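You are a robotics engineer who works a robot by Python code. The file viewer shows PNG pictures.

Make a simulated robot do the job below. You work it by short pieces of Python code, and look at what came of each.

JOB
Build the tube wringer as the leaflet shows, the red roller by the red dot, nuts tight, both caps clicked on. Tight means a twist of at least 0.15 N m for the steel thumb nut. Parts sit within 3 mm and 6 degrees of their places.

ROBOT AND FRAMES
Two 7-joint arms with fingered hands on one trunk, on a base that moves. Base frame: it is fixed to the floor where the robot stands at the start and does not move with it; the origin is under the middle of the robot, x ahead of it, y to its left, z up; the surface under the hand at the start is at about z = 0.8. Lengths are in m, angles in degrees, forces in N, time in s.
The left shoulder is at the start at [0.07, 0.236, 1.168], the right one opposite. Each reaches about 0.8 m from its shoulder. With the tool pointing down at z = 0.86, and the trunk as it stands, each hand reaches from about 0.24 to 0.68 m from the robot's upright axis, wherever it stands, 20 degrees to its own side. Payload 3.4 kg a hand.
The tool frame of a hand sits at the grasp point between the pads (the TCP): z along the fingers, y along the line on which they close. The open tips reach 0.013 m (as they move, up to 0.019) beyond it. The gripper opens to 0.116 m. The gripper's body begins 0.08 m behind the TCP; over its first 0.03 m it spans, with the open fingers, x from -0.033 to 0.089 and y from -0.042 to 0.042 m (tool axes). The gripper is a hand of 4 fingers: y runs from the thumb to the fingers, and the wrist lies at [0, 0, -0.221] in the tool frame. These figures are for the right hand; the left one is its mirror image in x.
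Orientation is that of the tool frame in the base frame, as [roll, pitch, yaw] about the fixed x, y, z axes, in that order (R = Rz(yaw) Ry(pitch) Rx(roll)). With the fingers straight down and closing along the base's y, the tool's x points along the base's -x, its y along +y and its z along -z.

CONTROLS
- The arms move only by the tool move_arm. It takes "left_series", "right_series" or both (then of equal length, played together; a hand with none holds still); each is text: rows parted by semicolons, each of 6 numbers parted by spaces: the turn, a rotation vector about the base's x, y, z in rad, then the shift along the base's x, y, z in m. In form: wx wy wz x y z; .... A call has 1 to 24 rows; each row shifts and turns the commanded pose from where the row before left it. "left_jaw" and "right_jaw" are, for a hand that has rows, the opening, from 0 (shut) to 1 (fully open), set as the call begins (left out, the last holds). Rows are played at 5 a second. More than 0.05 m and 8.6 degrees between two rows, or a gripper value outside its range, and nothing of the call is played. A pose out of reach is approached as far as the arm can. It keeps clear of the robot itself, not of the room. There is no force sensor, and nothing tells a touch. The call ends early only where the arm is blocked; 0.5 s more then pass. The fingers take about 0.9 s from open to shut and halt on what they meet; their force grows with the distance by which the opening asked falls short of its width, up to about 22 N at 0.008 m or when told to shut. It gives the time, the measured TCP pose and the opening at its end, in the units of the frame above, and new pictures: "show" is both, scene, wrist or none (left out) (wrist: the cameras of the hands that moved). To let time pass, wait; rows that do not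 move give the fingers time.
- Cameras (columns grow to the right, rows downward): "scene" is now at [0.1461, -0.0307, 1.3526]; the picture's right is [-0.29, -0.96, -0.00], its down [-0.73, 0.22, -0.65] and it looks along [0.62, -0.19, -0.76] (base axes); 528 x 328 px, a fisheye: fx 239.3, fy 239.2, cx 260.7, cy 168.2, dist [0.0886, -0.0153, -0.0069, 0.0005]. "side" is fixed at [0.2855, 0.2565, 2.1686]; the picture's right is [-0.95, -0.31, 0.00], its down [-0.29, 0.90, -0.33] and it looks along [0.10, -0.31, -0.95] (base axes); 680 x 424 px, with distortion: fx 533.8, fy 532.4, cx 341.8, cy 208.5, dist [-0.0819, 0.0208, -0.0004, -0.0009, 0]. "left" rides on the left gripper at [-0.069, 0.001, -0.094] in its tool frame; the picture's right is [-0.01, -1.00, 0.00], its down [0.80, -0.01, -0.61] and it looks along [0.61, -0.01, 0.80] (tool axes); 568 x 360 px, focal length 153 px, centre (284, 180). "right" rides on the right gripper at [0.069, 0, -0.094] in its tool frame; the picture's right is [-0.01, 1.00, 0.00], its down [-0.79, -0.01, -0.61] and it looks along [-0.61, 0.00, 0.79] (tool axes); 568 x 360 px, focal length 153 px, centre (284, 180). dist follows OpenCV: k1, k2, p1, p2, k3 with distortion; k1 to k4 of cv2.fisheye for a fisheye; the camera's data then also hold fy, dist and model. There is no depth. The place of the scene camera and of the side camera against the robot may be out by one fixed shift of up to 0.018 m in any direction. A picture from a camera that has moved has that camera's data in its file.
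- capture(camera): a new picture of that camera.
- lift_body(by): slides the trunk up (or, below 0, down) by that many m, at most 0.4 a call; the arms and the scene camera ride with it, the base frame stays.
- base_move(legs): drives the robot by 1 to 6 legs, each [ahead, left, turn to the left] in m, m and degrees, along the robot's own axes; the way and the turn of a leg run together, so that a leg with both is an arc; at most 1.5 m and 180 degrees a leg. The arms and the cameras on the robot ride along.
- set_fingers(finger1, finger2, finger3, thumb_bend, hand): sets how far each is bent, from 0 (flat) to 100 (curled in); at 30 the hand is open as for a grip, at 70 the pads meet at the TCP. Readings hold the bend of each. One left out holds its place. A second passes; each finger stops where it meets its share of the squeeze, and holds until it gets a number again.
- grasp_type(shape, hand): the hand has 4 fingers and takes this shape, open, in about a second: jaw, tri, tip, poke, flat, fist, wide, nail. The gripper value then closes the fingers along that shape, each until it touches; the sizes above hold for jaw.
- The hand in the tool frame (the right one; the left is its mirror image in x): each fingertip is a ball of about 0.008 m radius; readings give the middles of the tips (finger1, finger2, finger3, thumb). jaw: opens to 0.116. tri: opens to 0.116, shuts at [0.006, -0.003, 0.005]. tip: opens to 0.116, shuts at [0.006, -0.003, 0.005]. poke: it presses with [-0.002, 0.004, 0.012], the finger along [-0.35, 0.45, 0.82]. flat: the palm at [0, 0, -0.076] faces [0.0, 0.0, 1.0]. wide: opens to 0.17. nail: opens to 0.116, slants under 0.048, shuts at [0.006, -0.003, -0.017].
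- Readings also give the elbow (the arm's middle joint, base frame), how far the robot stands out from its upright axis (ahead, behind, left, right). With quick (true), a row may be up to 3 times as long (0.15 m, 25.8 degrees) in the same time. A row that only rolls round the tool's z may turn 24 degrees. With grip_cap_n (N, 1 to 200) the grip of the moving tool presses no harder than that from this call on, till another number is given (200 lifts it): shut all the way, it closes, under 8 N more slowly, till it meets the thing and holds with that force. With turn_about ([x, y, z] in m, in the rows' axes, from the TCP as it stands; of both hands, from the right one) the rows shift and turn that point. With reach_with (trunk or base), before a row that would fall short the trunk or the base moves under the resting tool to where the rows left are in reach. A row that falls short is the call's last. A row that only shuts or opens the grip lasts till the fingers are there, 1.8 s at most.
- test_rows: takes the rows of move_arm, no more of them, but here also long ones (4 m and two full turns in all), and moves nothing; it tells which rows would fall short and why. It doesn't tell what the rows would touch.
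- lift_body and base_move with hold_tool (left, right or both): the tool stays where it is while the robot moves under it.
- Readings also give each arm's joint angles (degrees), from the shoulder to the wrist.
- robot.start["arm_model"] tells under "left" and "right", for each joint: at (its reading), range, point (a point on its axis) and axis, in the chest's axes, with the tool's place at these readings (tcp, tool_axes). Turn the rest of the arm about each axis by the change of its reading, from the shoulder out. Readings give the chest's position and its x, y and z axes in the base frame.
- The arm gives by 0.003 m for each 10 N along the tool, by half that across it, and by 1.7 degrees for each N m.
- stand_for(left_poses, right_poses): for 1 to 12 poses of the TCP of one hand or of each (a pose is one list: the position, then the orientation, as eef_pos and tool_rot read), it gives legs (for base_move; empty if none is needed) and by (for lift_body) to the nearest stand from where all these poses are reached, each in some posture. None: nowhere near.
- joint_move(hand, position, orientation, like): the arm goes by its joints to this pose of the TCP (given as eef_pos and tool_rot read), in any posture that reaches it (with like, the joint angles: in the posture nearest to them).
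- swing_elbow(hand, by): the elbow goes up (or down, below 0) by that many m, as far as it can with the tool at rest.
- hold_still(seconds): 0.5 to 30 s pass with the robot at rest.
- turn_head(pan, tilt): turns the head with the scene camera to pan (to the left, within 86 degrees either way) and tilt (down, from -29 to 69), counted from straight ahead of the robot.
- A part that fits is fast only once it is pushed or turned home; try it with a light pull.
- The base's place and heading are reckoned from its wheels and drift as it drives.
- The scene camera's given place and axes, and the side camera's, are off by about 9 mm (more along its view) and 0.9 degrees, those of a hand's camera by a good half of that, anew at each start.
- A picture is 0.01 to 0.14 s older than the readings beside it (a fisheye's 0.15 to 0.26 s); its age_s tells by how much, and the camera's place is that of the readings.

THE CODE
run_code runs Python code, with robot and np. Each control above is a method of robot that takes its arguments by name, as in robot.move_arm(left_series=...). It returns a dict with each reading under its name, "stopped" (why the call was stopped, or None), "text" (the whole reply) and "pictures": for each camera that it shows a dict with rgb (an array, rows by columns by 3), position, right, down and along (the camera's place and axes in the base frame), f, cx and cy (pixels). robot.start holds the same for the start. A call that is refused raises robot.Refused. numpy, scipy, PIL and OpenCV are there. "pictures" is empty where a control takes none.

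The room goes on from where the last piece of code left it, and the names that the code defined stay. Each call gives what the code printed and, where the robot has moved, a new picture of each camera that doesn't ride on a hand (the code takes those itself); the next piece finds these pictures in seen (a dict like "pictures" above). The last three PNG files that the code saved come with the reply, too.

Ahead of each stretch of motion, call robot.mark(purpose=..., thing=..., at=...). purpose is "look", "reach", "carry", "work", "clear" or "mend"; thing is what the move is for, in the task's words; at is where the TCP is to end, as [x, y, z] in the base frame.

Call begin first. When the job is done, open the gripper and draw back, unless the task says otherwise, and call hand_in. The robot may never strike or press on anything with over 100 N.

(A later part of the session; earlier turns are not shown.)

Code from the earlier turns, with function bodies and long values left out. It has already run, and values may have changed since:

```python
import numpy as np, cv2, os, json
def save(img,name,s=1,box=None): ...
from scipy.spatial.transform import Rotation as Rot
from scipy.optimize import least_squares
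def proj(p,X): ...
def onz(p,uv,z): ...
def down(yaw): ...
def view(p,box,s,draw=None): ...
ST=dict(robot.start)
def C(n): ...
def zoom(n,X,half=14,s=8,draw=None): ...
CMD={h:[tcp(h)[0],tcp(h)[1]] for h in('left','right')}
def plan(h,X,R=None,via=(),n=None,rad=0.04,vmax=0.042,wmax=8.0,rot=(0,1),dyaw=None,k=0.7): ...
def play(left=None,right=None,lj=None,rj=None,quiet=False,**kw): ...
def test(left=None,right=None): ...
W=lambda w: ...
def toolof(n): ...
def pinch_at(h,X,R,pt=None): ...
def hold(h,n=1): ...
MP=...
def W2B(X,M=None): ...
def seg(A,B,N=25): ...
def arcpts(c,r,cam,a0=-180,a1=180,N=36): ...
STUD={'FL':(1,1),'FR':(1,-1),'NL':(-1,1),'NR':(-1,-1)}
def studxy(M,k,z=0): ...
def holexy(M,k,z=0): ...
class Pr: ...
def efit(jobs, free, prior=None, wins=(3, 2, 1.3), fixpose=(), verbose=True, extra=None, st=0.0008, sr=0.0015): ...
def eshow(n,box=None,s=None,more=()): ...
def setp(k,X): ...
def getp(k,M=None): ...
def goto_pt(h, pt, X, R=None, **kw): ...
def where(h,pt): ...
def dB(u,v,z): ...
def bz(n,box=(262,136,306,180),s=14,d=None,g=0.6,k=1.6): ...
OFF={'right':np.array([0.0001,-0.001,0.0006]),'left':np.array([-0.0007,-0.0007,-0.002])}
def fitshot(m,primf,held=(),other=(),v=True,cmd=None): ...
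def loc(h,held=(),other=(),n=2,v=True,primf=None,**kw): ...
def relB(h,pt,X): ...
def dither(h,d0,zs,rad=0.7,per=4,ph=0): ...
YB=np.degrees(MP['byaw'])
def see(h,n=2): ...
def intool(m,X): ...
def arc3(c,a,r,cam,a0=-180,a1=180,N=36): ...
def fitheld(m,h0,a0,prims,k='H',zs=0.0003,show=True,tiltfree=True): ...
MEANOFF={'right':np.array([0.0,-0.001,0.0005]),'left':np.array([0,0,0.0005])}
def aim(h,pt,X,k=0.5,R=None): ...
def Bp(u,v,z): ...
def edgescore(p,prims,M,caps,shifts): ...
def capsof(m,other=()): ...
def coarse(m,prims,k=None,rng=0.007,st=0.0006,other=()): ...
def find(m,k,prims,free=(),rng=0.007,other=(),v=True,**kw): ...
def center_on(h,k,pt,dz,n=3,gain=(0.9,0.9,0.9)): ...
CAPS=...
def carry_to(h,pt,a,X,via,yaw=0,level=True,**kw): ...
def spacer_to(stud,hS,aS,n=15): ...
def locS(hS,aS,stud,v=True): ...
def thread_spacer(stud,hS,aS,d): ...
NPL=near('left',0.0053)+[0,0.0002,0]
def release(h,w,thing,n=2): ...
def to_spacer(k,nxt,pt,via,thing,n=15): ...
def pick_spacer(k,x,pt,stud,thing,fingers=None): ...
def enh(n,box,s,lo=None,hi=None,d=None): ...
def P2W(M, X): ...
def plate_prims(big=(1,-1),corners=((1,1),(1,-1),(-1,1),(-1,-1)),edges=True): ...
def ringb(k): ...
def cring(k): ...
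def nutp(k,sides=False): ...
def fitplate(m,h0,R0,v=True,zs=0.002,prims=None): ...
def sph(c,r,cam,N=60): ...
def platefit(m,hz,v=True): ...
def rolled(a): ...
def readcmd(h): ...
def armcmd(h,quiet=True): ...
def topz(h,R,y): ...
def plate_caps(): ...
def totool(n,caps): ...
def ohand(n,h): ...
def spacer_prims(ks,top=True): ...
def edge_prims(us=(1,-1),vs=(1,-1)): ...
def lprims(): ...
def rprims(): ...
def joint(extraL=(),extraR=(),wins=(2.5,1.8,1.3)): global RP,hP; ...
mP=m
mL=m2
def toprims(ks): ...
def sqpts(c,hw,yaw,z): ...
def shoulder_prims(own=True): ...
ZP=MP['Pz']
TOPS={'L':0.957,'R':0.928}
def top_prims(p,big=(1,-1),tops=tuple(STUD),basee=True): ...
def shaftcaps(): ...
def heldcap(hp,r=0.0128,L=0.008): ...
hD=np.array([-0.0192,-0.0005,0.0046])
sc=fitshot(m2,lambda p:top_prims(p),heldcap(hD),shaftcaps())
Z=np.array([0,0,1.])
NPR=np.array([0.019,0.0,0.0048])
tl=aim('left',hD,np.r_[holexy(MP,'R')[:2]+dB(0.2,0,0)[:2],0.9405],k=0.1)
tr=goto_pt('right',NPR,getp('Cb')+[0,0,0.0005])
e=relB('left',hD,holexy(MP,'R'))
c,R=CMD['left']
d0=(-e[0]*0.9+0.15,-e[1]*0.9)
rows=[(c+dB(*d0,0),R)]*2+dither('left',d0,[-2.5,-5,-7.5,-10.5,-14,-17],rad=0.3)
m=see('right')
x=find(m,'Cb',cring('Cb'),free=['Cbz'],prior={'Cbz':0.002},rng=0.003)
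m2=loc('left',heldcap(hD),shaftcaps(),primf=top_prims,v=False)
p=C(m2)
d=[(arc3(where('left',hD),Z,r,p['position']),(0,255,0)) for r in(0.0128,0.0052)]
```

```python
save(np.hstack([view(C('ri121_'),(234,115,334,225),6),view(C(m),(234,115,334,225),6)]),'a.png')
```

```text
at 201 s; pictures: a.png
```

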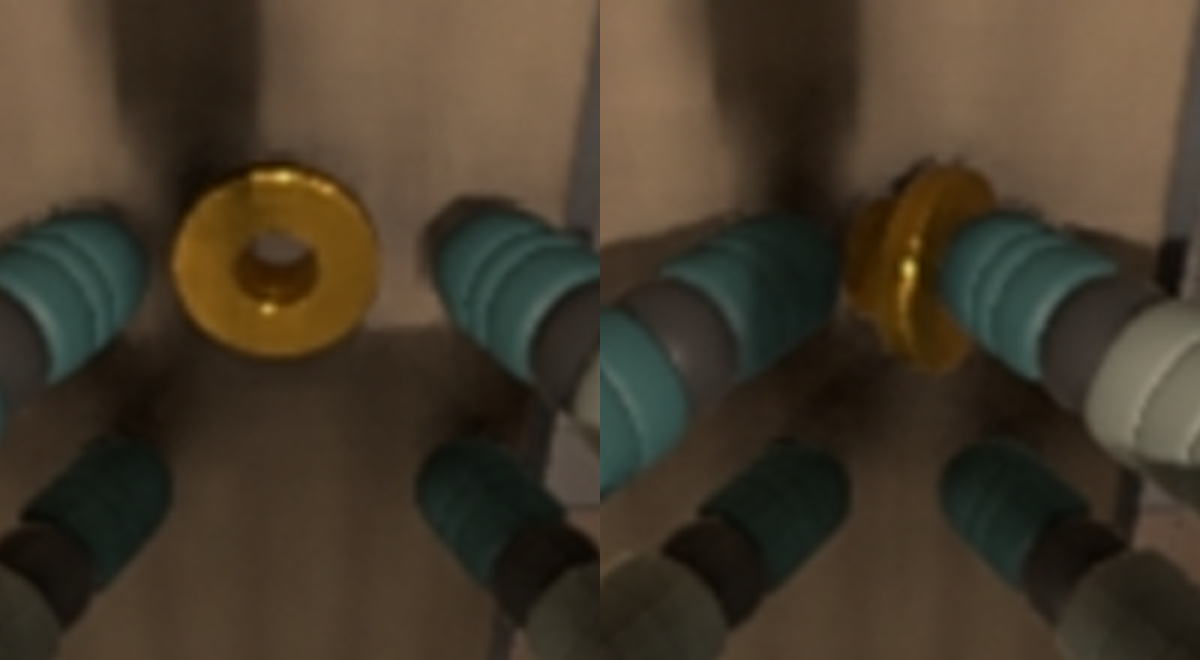

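```python
mB=m; t,Rt=toolof(mB); p=C(mB)
def bush_pts(c,a,cam):
    return [(arc3(c,a,0.0128,cam,N=60),(0,255,255)),(arc3(c-a*0.004,a,0.0128,cam,N=60),(255,255,0)),(arc3(c-a*0.012,a,0.008,cam,N=40),(255,0,255)),(arc3(c,a,0.0052,cam,N=30),(0,255,0))]
obs_top=np.array([(962,168),(935,372),(905,268),(920,195),(908,335),(990,195),(968,352)],float); obs_top[:,0]-=600; obs_top=(obs_top+0.5)/6-0.5+[234,115]
obs_bot=np.array([(883,268),(905,185),(893,335)],float); obs_bot[:,0]-=600; obs_bot=(obs_bot+0.5)/6-0.5+[234,115]
obs_sl=np.array([(846,255),(860,212),(852,295)],float); obs_sl[:,0]-=600; obs_sl=(obs_sl+0.5)/6-0.5+[234,115]
def f(x):
    c=t+Rt@x[:3]; a=Rt@np.array([np.sin(x[4]),np.cos(x[4])*np.sin(x[3]),-np.cos(x[4])*np.cos(x[3])]); o=[]
    for ob,(dz,r) in zip((obs_top,obs_bot,obs_sl),((0,0.0128),(0.004,0.0128),(0.012,0.008))):
        uv=proj(p,arc3(c-a*dz,a,r,p['position'],N=600)); o+=list(np.linalg.norm(uv[None]-ob[:,None],axis=2).min(1))
    return np.r_[o]
r=least_squares(f,[0.019,0.007,0.004,1.1,0],x_scale=[1e-3]*3+[0.05]*2); x=r.x; print(x[:3]*1000,np.degrees(x[3:]),r.fun.round(2))
c=t+Rt@x[:3]; a=Rt@np.array([np.sin(x[4]),np.cos(x[4])*np.sin(x[3]),-np.cos(x[4])*np.cos(x[3])])
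for dz,rr in((0,0.0128),(0.004,0.0128),(0.012,0.008)): print(arc3(c-a*dz,a,rr,p['position'])[:,2].min())
save(bz(mB,(256,130,316,190),16,bush_pts(c,a,p['position'])),'a.png'); print(t)
```

```text
[16.0013  8.3803  9.8819] [60.397  9.894] [0.02 1.08 0.14 0.92 0.76 0.03 0.31 0.97 0.18 0.96 0.01 0.34 0.49]
0.8059322562905085
0.8039733218846753
0.8042385212110722
[ 0.3277 -0.5066  0.827 ]
at 201 s; pictures: a.png
```

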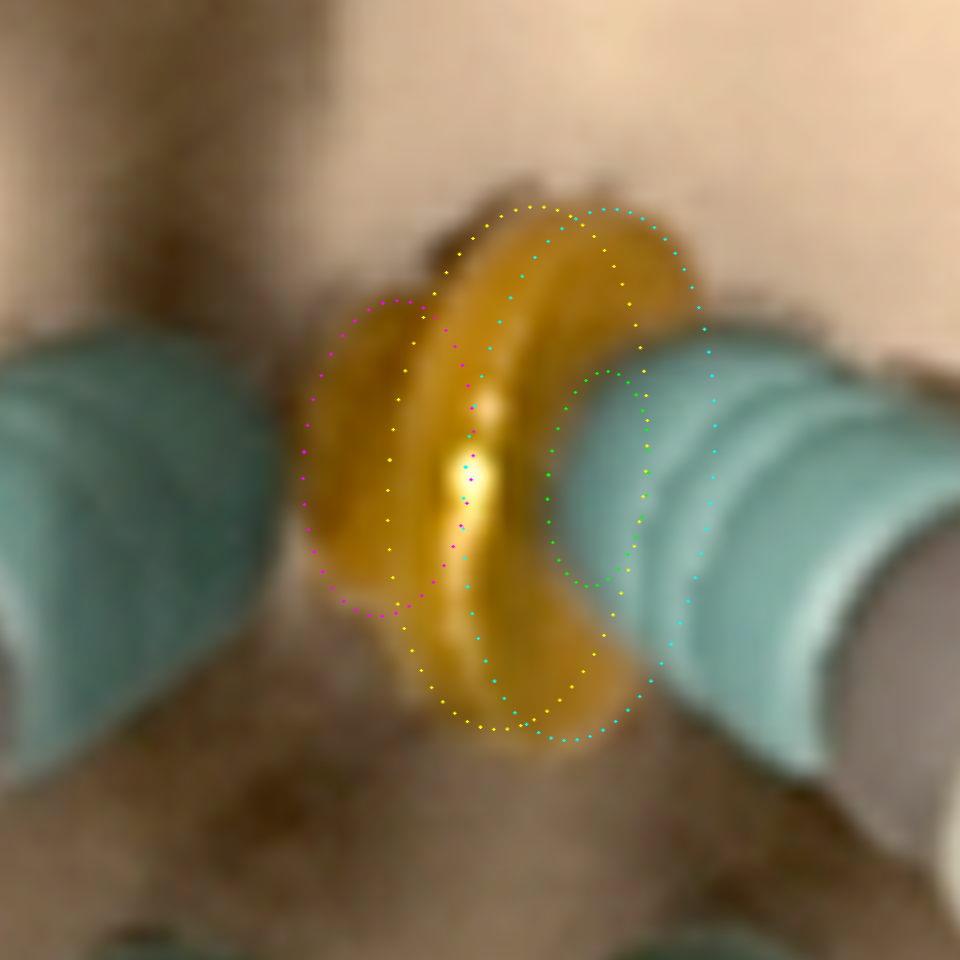

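```python
robot.mark(purpose='mend',thing='bushing',at=CMD['right'][0].tolist())
c,R=CMD['left']; cr,Rr=CMD['right']
play(left=plan('left',c+dB(0.35,0.1,-14),n=4,k=0.4),right=[(cr+[0,0,0.001],Rr)],rj=W(0.036))
m=see('right'); save(bz(m,(244,120,324,200),12,k=1.2),'b.png')
m2=loc('left',heldcap(hD),shaftcaps(),primf=top_prims,v=False); print('bush rel hole',relB('left',hD,P2W(MP,[0.0155,0,0])))
p=C(m2); d=[(arc3(where('left',hD),Z,r,p['position']),(0,255,0)) for r in(0.0128,0.0052)]
save(bz(m2,(260,120,306,168),18,d,k=1,g=0.8),'a.png')
```

```text
["left joints allow a turn about the tool's z of: [260.0, -90.0]", "right joints allow a turn about the tool's z of: [140.0, -200.0]"]
left t=202.7 [ 0.4689 -0.2243  0.9133] yaw 75.7 err mm [ 0.  -0.3 -0.3] deg [ 0.3 -0.3  0.1] w 0.0179 q [113, -5, -114, 96, -68, 64, 91] chest z 1.1696
right t=202.7 [ 0.327  -0.5057  0.8285] yaw 75.3 err mm [-1.3  0.6  1.8] deg [ 0.5  0.2 -0.3] w 0.0354 q [64, 105, -94, 132, -105, 64, 31] chest z 1.1696
le126_ score 230 true-cmd [-1.93 -1.27  1.84]
bush rel hole [-0.4767 -0.9532 13.5925]
at 203 s; pictures: scene, side, b.png, a.png
```

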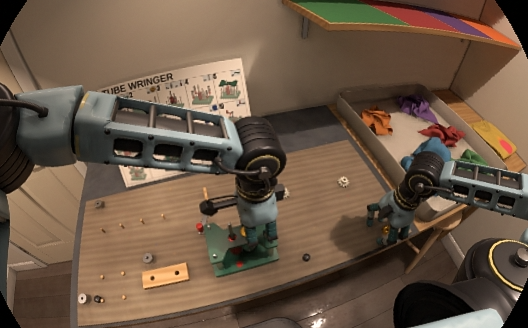

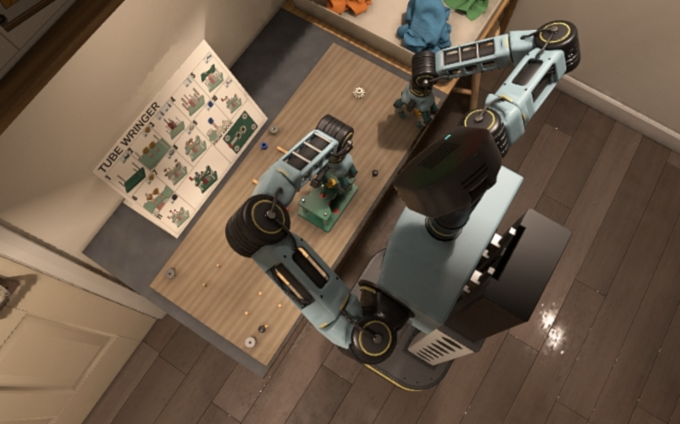

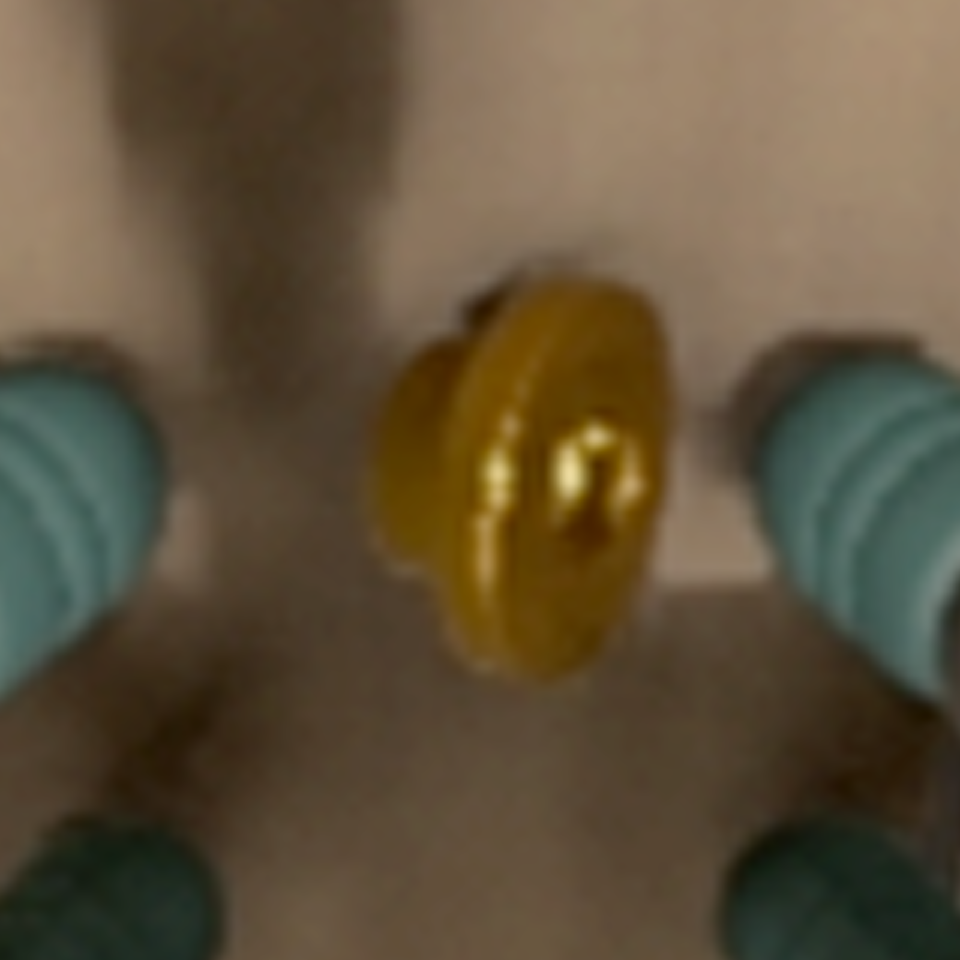

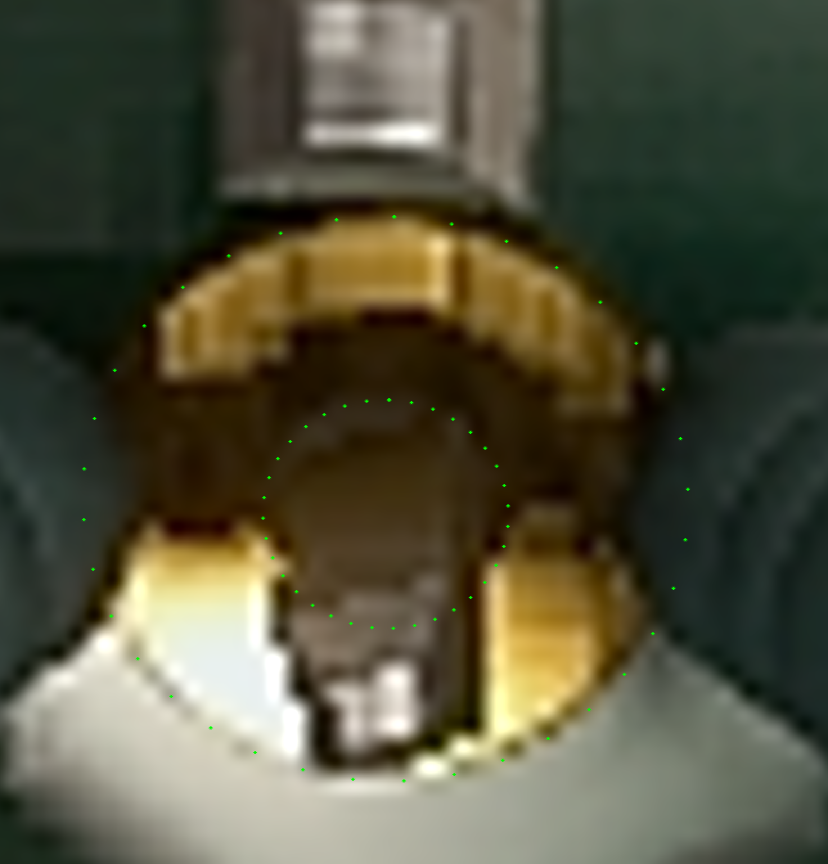

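```python
t,Rt=toolof(m); p=C(m); c0=onz(p,[293.1,159.5],0.8219); print('top centre in tool',intool(m,c0)*1000)
def bax(az,tl=np.radians(59)): return np.r_[np.cos(az)*np.sin(tl),np.sin(az)*np.sin(tl),np.cos(tl)]
O=lambda L:(np.array(L,float)+0.5)/12-0.5+[244,120]
ot=O([(600,282),(660,320),(672,400),(660,520),(625,635),(545,686),(497,480),(490,560),(512,410)]); ob=O([(447,430),(443,560),(480,335),(470,660)]); os_=O([(368,470),(395,380),(385,550)])
def f(x):
    c=np.r_[x[:2],x[3]]; a=bax(x[2],x[4]); o=[]
    for obs,(dz,r) in zip((ot,ob,os_),((0,0.0128),(0.004,0.0128),(0.012,0.008))):
        uv=proj(p,arc3(c-a*dz,a,r,p['position'],N=1500)); o+=list(np.linalg.norm(uv[None]-obs[:,None],axis=2).min(1))
    return np.r_[o,(x[3]-0.8219)/0.002,(x[4]-np.radians(59))/0.05]
az0=np.arctan2(Rt[1,1],Rt[0,1])
r=least_squares(f,[c0[0],c0[1],az0,0.8219,np.radians(59)],x_scale=[1e-3,1e-3,0.05,1e-3,0.05]); x=r.x; print(x,np.degrees(x[2]-az0),np.degrees(x[4]),r.fun.round(2))
cB=np.r_[x[:2],x[3]]; aB=bax(x[2],x[4]); print(intool(m,cB)*1000, t)
save(bz(m,(244,120,324,200),12,bush_pts(cB,aB,p['position']),k=1.2),'a.png')
```

```text
top centre in tool [18.3445  8.2197  5.7392]
[ 0.3152 -0.521   2.9985  0.8208  1.0599] 6.5657142030058715 60.72529919043475 [ 0.06  0.11  0.5   0.6   0.14  0.13  0.1   0.29  0.16  0.09  0.64  0.15  0.07  0.21  0.32  0.61 -0.53  0.6 ]
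[17.1463  8.2321  6.8088] [ 0.3276 -0.5066  0.8277]
at 203 s; pictures: a.png
```

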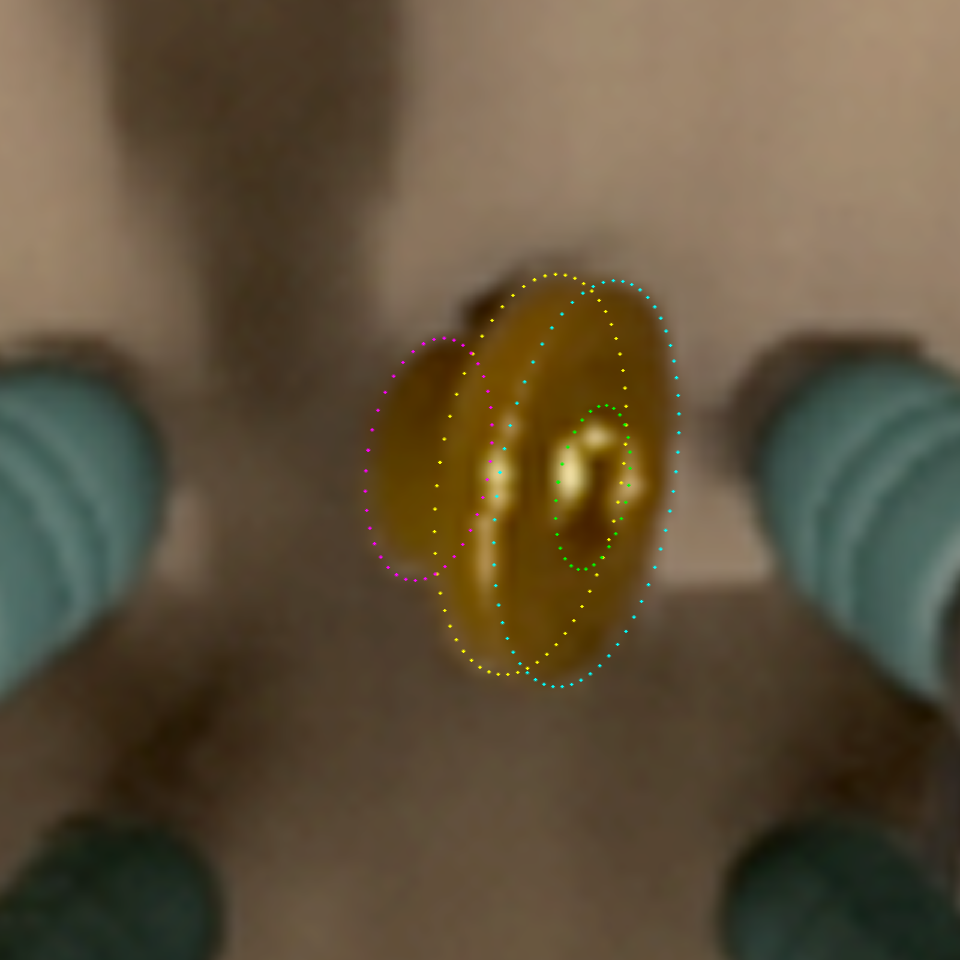

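```python
e_=np.r_[np.cos(x[2]),np.sin(x[2]),0]; piv=np.r_[(cB-e_*0.00655)[:2],cB[2]-0.0131]
f1=np.array([0.019,0.0257,0.0048]); cr,Rr=CMD['right']
def ballat(e,h): return (goto_pt('right',f1,piv+e_*e/1000+Z*h/1000),Rr)
pr=[ballat(*q) for q in((21,20),(15,23.5),(10,23.5),(6,23.5),(2,23.7),(-2,24),(-3,25),(2,27),(10,27),(17.7,26))]
print([((q[0]-cr)*1000).round(1) for q in pr])
robot.mark(purpose='mend',thing='bushing',at=pr[-1][0].tolist())
c,R=CMD['left']; pl=[(c+dB(0.5,0.8,0),R)]*2+dither('left',(0.5,0.8),[-1,-1.8,-2.6,-3.4,-4.2,-4.6],rad=0.3)
play(left=pl,right=pr)
m=see('right'); setp('Cb',piv-e_*0.008+Z*0.012); x_=find(m,'Cb',cring('Cb'),free=['Cbz'],prior={'Cbz':0.002},rng=0.006)
save(bz(m,(234,105,334,205),10,[(cring('Cb')[0].fn(MP,C(m)['position']),(0,255,255))],k=1.2),'b.png')
m2=loc('left',heldcap(hD),shaftcaps(),primf=top_prims,v=False); print('bush rel hole',relB('left',hD,P2W(MP,[0.0155,0,0])))
p=C(m2); d=[(arc3(where('left',hD),Z,r,p['position']),(0,255,0)) for r in(0.0128,0.0052)]
save(bz(m2,(260,120,306,168),18,d,k=1,g=0.8),'a.png')
```

```text
[array([ 3.1, -0.6,  4.8]), array([ 9. , -1.4,  8.3]), array([13.9, -2.2,  8.3]), array([17.9, -2.7,  8.3]), array([21.9, -3.3,  8.5]), array([25.8, -3.9,  8.8]), array([26.8, -4. ,  9.8]), array([21.9, -3.3, 11.8]), array([13.9, -2.2, 11.8]), array([ 6.3, -1.1, 10.8])]
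["left joints allow a turn about the tool's z of: [260.0, -90.0]", "right joints allow a turn about the tool's z of: [140.0, -200.0]"]
left t=205.2 [ 0.4691 -0.2242  0.9109] yaw 75.7 err mm [-0.5 -0.8  1.9] deg [ 0.3 -0.3  0.1] w 0.0181 q [112, -5, -115, 96, -68, 64, 90] chest z 1.171
right t=205.2 [ 0.333  -0.5071  0.8374] yaw 75.5 err mm [-1.6  0.3 -0.1] deg [ 0.4  0.1 -0.1] w 0.0354 q [64, 105, -92, 132, -103, 66, 31] chest z 1.171
Cbx=329.22(0.10) Cby=-524.61(0.22) Cbz=821.46(0.45)
ri127_  Cb_ofr:40/0.11 Cb_ofb:40/0.21
Cb coarse [-0.  -0.6] in tool [17.98 -0.01 16.04]
le128_ score 211 true-cmd [-1.37 -1.06  3.49]
bush rel hole [ 0.5397  0.2061 10.6938]
at 205 s; pictures: scene, side, b.png, a.png
```

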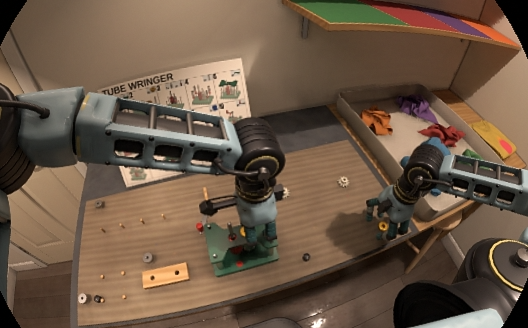

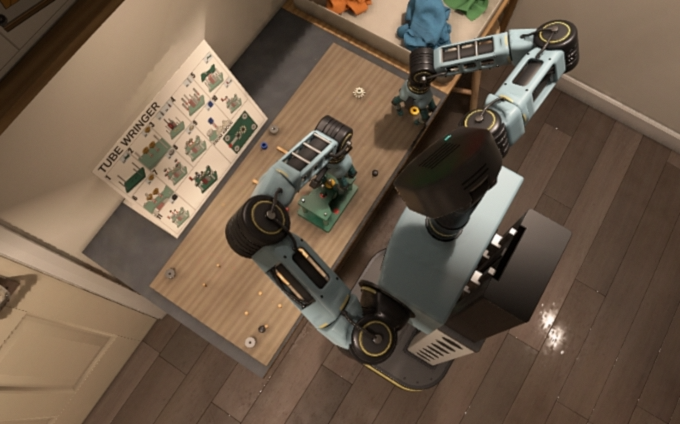

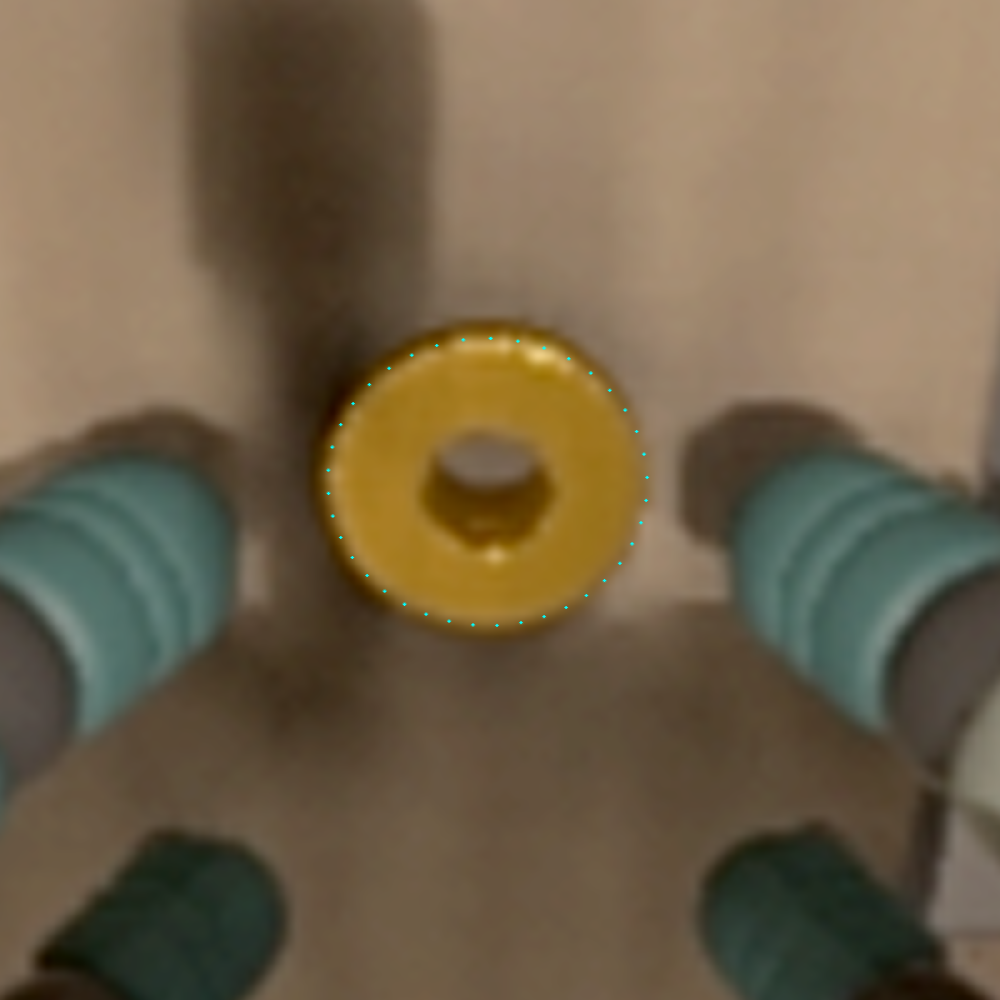

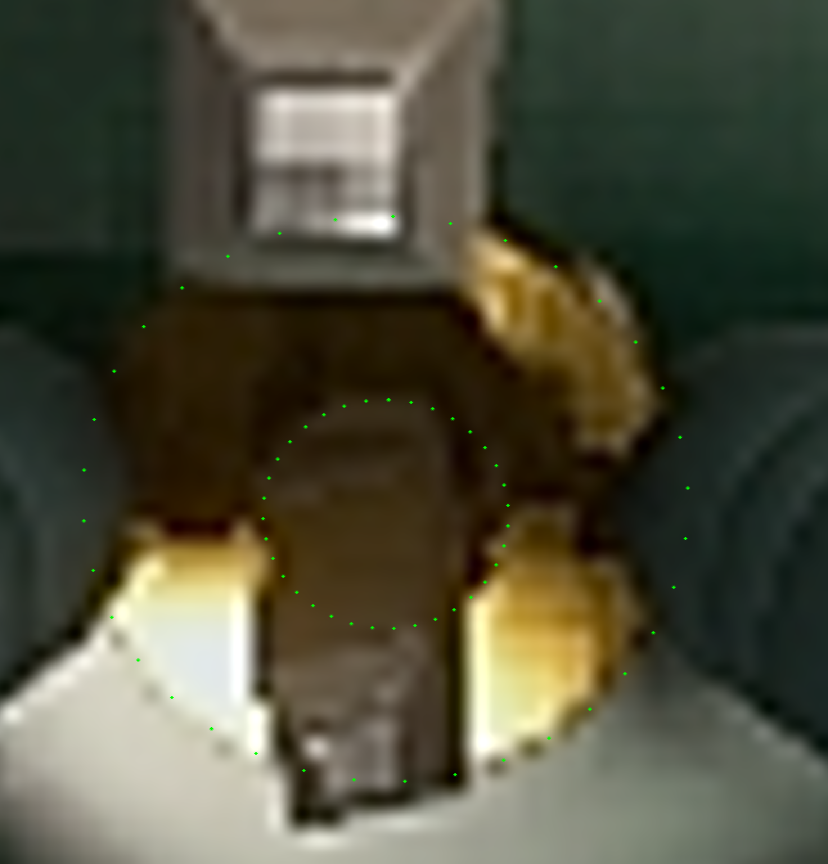

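```python
tr=goto_pt('right',np.array([0.019,0,0.0032]),getp('Cb'))
robot.mark(purpose='reach',thing='bushing',at=tr.tolist())
play(left=hold('left',1),right=plan('right',tr,n=5,k=0.4),lj=W(0.034))
m=see('right'); x_=find(m,'Cb',cring('Cb'),free=['Cbz'],prior={'Cbz':0.003},rng=0.004); print(ST['right_fingertips'])
save(bz(m,(234,105,334,205),10,[(cring('Cb')[0].fn(MP,C(m)['position']),(0,255,255))],k=1.2),'b.png')
m2=loc('left',(),shaftcaps()+[(P2W(MP,[0.0155,0,0.002]),P2W(MP,[0.0155,0,0.003]),0.013,0.013)],primf=lambda p:top_prims(p,big=(-1,)),v=False)
p=C(m2); d=[(arc3(P2W(MP,[0.0155,0,z]),Z,0.0128,p['position']),col) for z,col in((0.004,(0,255,0)),(0.012,(255,0,255)))]
save(bz(m2,(255,115,311,171),16,d,k=1,g=0.8),'a.png')
```

```text
["left joints allow a turn about the tool's z of: [260.0, -90.0]", "right joints allow a turn about the tool's z of: [140.0, -200.0]"]
left t=206.8 [ 0.4687 -0.2221  0.9112] yaw 75.6 err mm [-0.9  1.3  2.2] deg [-0.  -0.2  0. ] w 0.0351 q [112, -5, -115, 97, -68, 64, 90] chest z 1.1703
right t=206.8 [ 0.3359 -0.5071  0.8263] yaw 75.5 err mm [ 1.  -0.8  1.6] deg [ 0.5  0.2 -0.1] w 0.0354 q [63, 103, -93, 131, -105, 65, 32] chest z 1.1703
Cbx=329.75(0.09) Cby=-524.68(0.21) Cbz=821.38(0.38)
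ri129_  Cb_ofr:40/0.10 Cb_ofb:40/0.24
Cb coarse [ 0.8 -0.4] in tool [18.76  0.55  4.23]
[[0.019, 0.0269, 0.005], [-0.0196, 0.026, 0.0054], [-0.0195, -0.0263, 0.0036], [0.0196, -0.0265, 0.0045]]
le130_ score 230 true-cmd [-1.67  0.2   3.21]
at 207 s; pictures: scene, side, b.png, a.png
```

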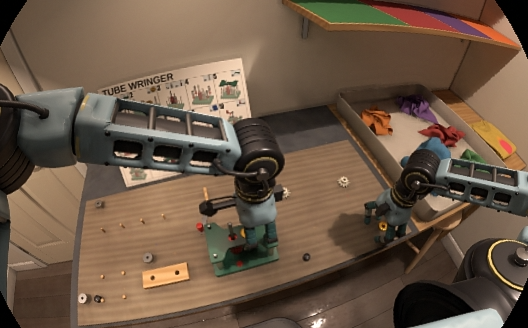

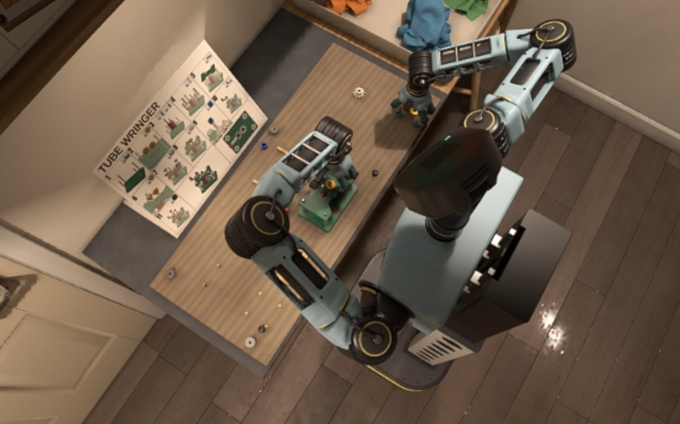

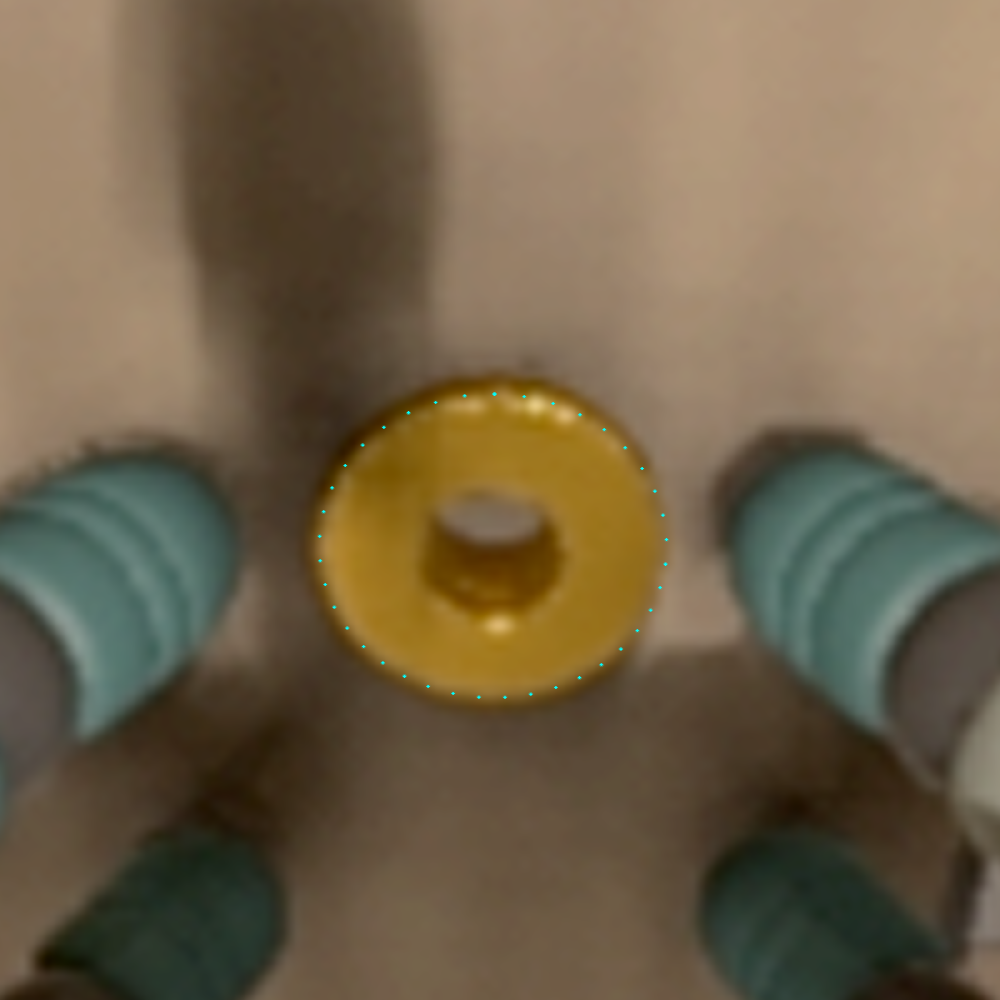

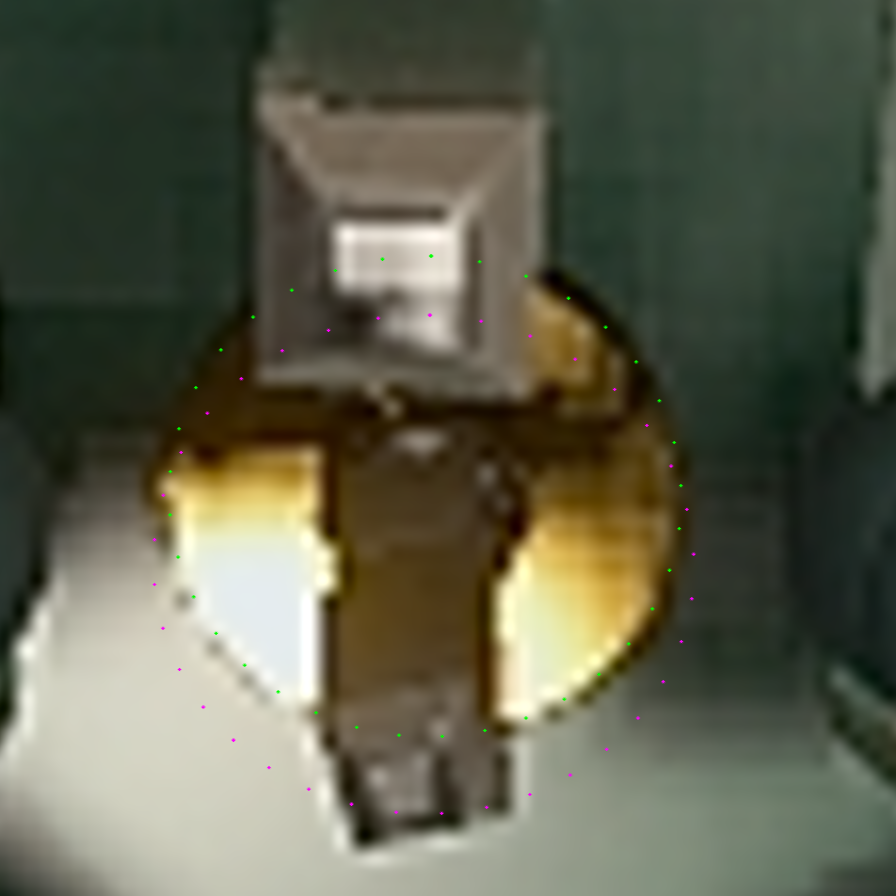

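```python
BUSHCAP=lambda s:[(P2W(MP,[s*0.0155,0,0.001]),P2W(MP,[s*0.0155,0,0.002]),0.0128,0.0128)]
c=CMD['left'][0]; Rl=down(YB+150); tl=pinch_at('left',getp('ND'),Rl,NPL); tl[2]=0.853
pl=plan('left',tl,Rl,via=[np.r_[c[:2],0.985],np.r_[tl[:2]+[-0.02,-0.06],0.975]],rad=0.035,n=18,rot=(0.2,1))
robot.mark(purpose='reach',thing='thumb nut',at=tl.tolist())
test(left=pl)
cr,Rr=CMD['right']
play(left=pl[:5],right=plan('right',cr+Rr@np.array([-0.0002,0.0005,0.0014]),n=3,k=0.3),quiet=True)
m=see('right'); x_=find(m,'Cb',cring('Cb'),free=['Cbz'],prior={'Cbz':0.003},rng=0.003)
print([(W2B(q[0]+q[1]@NPL)*1000).round(0).tolist() for q in pl])
if abs(x_[1])<0.0012:
    play(left=pl[5:],right=hold('right',1),rj=W(0.019),grip_cap_n=7); print(ST['right_fingertips'])
    m=see('right'); x_=find(m,'Cb',cring('Cb'),free=['Cbz'],prior={'Cbz':0.002},rng=0.003); hC=x_
    save(bz(m,(234,105,334,205),10,[(cring('Cb')[0].fn(MP,C(m)['position']),(0,255,255))],k=1.2),'b.png')
    m2=see('left'); x_=find(m2,'ND',nutp('ND'),free=['NDz'],prior={'NDz':0.002},rng=0.008)
    save(bz(m2,(234,85,334,185),10,[(q.fn(MP,C(m2)['position']),(0,255,255)) for q in nutp('ND')],k=1,g=1),'a.png')
```

```text
every row is in reach
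left fingertips at the last pose, as now bent (base frame): [[0.547, 0.003, 0.848], [0.576, -0.022, 0.849], [0.609, 0.012, 0.849], [0.583, 0.039, 0.848]]
["left joints allow a turn about the tool's z of: [260.0, -100.0]", "right joints allow a turn about the tool's z of: [140.0, -200.0]"]
Cbx=329.30(0.09) Cby=-524.43(0.20) Cbz=821.34(0.36)
ri131_  Cb_ofr:40/0.09 Cb_ofb:40/0.24
Cb coarse [-0.6 -0. ] in tool [18.67  0.7   2.61]
[[1.0, -14.0, 89.0], [1.0, -14.0, 102.0], [1.0, -14.0, 119.0], [2.0, -10.0, 139.0], [5.0, 7.0, 153.0], [10.0, 32.0, 153.0], [15.0, 58.0, 152.0], [19.0, 85.0, 150.0], [24.0, 113.0, 149.0], [29.0, 140.0, 147.0], [33.0, 166.0, 139.0], [35.0, 184.0, 120.0], [34.0, 195.0, 98.0], [34.0, 204.0, 77.0], [33.0, 212.0, 58.0], [33.0, 219.0, 43.0], [33.0, 225.0, 31.0], [33.0, 228.0, 23.0]]
["left joints allow a turn about the tool's z of: [300.0, -40.0]", "right joints allow a turn about the tool's z of: [140.0, -200.0]"]
left t=211.6 [0.5792 0.0096 0.8528] yaw 135.7 err mm [ 0.1  1.1 -0.2] deg [0.1 0.  0.1] w 0.034 q [106, 44, -127, 118, -91, 63, 130] chest z 1.1703
right t=211.6 [ 0.3344 -0.5064  0.8238] yaw 75.3 err mm [-0.1 -0.4  0.5] deg [ 0.3  0.1 -0.3] w 0.0188 q [63, 103, -93, 131, -105, 64, 32] chest z 1.1703
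[[0.0194, 0.019, 0.0053], [-0.0189, 0.0125, 0.0032], [-0.0195, -0.012, 0.0027], [0.0197, -0.0166, 0.0043]]
Cbx=329.43(0.10) Cby=-524.89(0.26) Cbz=822.24(0.44)
ri132_  Cb_ofr:30/0.13 Cb_ofb:40/0.24
Cb coarse [-0. -0.] in tool [19.23  0.38  1.67]
NDx=565.27(0.25) NDy=24.09(0.27) NDz=821.71(0.83)
le133_  ND_onr:38/0.24 ND_onb:16/0.36
ND coarse [-0.2  2.8] in tool [-20.65  -1.24  30.87]
at 212 s; pictures: scene, side, b.png, a.png
```

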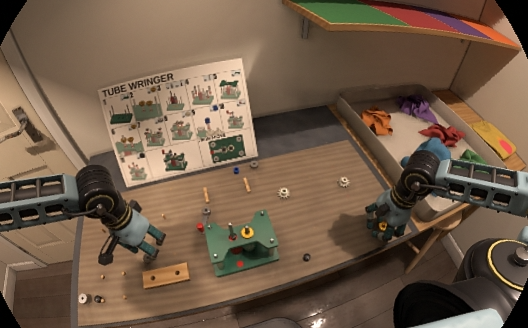

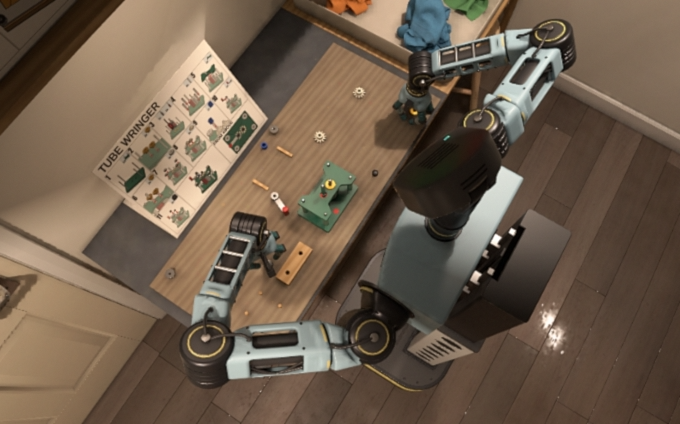

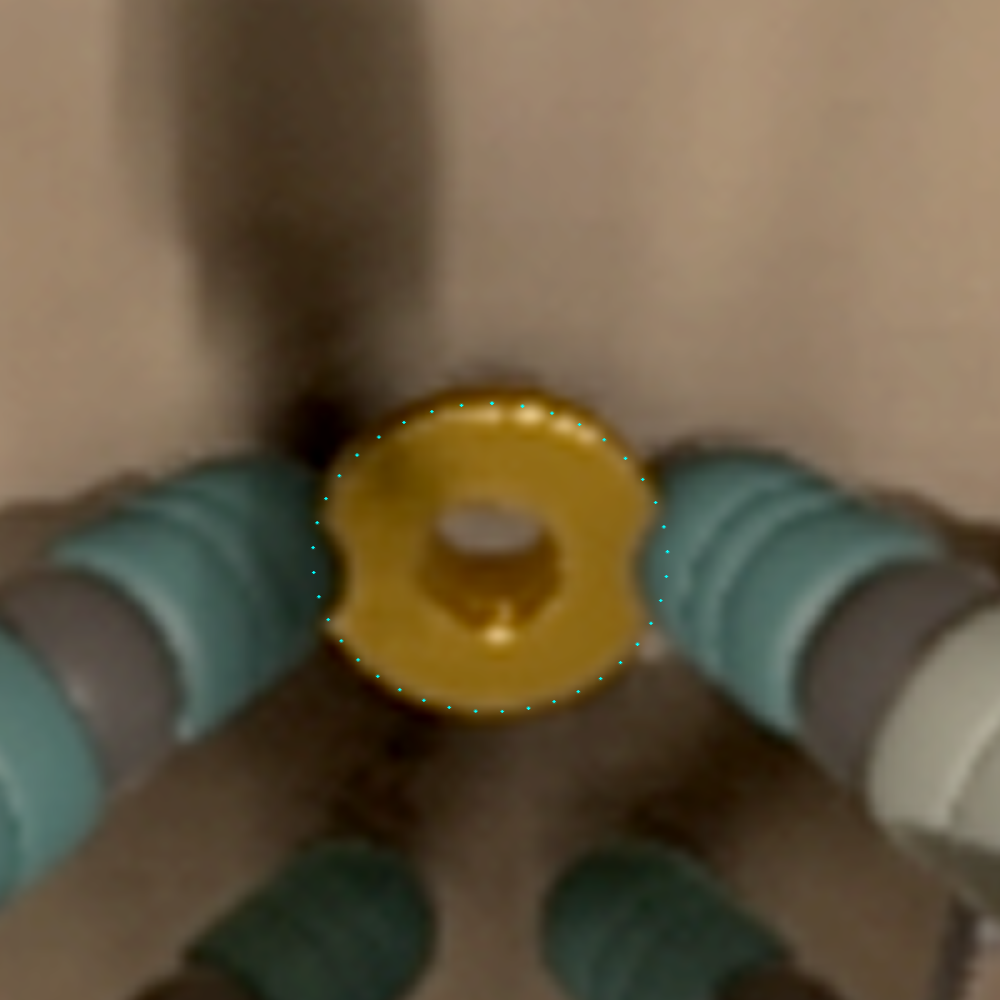

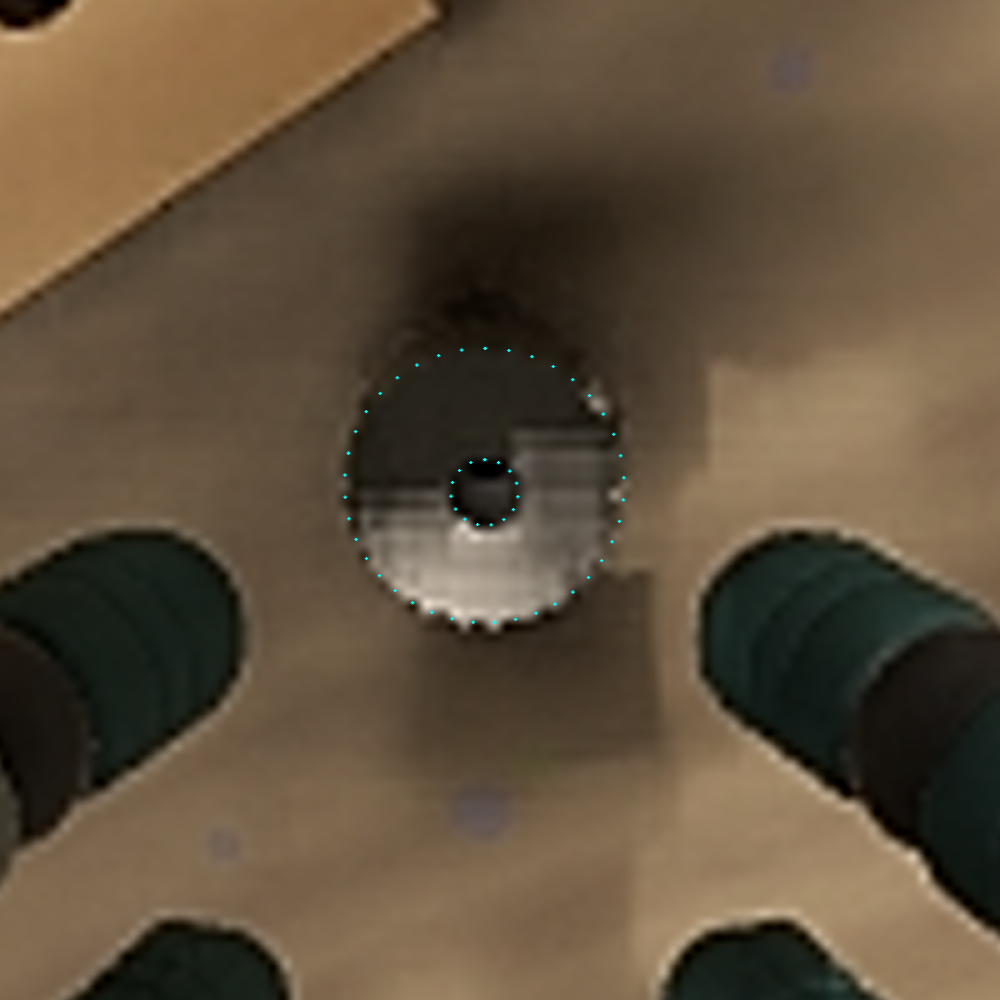

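```python
hC=np.array([0.0190,0.0004,0.0020])
XR=np.r_[holexy(MP,'L')[:2],0.9755]; MEANOFF['right']=np.array([0.0,-0.0015,0.001])
c=CMD['right'][0]
pr=carry_to('right',hC,np.array([0,0,-1.]),XR,via=[Bp(-0.055,-0.34,0.90),Bp(-0.01,-0.10,0.985)],rad=0.05,n=16,level=False)
Rr=down(YB+90); pr=[(q[0],Rot.from_rotvec(Rot.from_matrix(Rr@CMD['right'][1].T).as_rotvec()*(i+1)/16).as_matrix()@CMD['right'][1]) for i,q in enumerate(pr)]
tl=goto_pt('left',np.array([-0.019,-0.0002,0.0022]),getp('ND'))
pl=plan('left',tl,via=[np.r_[tl[:2],0.84]],n=8,rad=0.005)
robot.mark(purpose='carry',thing='bushing',at=pr[-1][0].tolist())
test(left=pl+[pl[-1]]*8,right=pr)
play(left=pl,right=pr); print(ST['right_fingertips'])
m2=see('left'); x_=find(m2,'ND',nutp('ND'),free=['NDz'],prior={'NDz':0.002},rng=0.004)
m=see('right'); hC,aC=fitheld(m,hC,np.array([0,0,-1.]),cring('H'),zs=0.001)
m=loc('right',heldcap(hC),shaftcaps()+BUSHCAP(1),primf=lambda p:top_prims(p,big=(-1,))); print('bush rel hole',relB('right',hC,holexy(MP,'L')))
save(eshow(m),'a.png')
p=C(m); d=[(arc3(where('right',hC),Z,r,p['position']),(0,255,0)) for r in(0.0128,0.0052)]
save(np.hstack([bz(m,(260,130,306,184),14,d,k=1,g=0.8),bz(m2,(256,126,310,180),14,[(q.fn(MP,C(m2)['position']),(0,255,255)) for q in nutp('ND')],k=1,g=0.7)]),'b.png')
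save(np.hstack([zoom('ri109_',[0.69,-0.343,0.816],22,12),zoom('le110_',[0.541,0.221,0.816],22,12)]),'c.png')
```

```text
every row is in reach
left fingertips at the last pose, as now bent (base frame): [[0.547, 0.005, 0.819], [0.575, -0.021, 0.819], [0.61, 0.015, 0.819], [0.582, 0.041, 0.819]]
right fingertips at the last pose, as now bent (base frame): [[0.463, -0.171, 0.973], [0.479, -0.136, 0.975], [0.502, -0.142, 0.975], [0.498, -0.18, 0.973]]
["left joints allow a turn about the tool's z of: [300.0, -40.0]", "right joints allow a turn about the tool's z of: [80.0, -260.0]"]
left t=216.4 [0.5786 0.0099 0.8255] yaw 135.6 err mm [ 0.  -0.5  1.2] deg [0.1 0.1 0. ] w 0.034 q [102, 44, -126, 116, -95, 62, 130] chest z 1.166
right t=216.4 [ 0.4853 -0.1577  0.9783] yaw 75.3 err mm [-0.3 -1.4  1.7] deg [ 0.2  0.1 -0.3] w 0.0176 q [85, 23, -80, 117, -90, 99, 94] chest z 1.166
[[0.0194, 0.019, 0.0053], [-0.0193, 0.0114, 0.0028], [-0.0195, -0.012, 0.0027], [0.0188, -0.0163, 0.0053]]
NDx=564.50(0.23) NDy=25.12(0.27) NDz=823.88(0.63)
le134_  ND_onr:36/0.28 ND_onb:13/0.30
ND coarse [-0.4  0.2] in tool [-20.92  -0.32   0.86]
Hx=479.68(0.14) Hy=-176.03(0.43) Hz=975.45(0.77) Htx=1.00(1.32) Hty=-0.35(1.19)
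ri135_  H_ofr:30/0.34 H_ofb:40/0.18
in tool [19.79  0.38  1.85] tilt uv [ 1.1 -0.1]

ri136_ pert [1.35 0.19 0.03] [ 0.   -0.01 -0.01] sd [0.23 0.27 0.25] ph-1:24/0.22 pw:48/0.28 pa:16/0.18 pb:25/0.45 psh:45/0.26 topFR:16/0.55 topNR:16/0.28 eu1:44/0.14 eu-1:46/0.15
ri136_ score 289 true-cmd [ 0.03 -0.69  0.99]
bush rel hole [ -0.1633  -0.0038 151.2862]
at 216 s; pictures: scene, side, a.png, b.png, c.png
```

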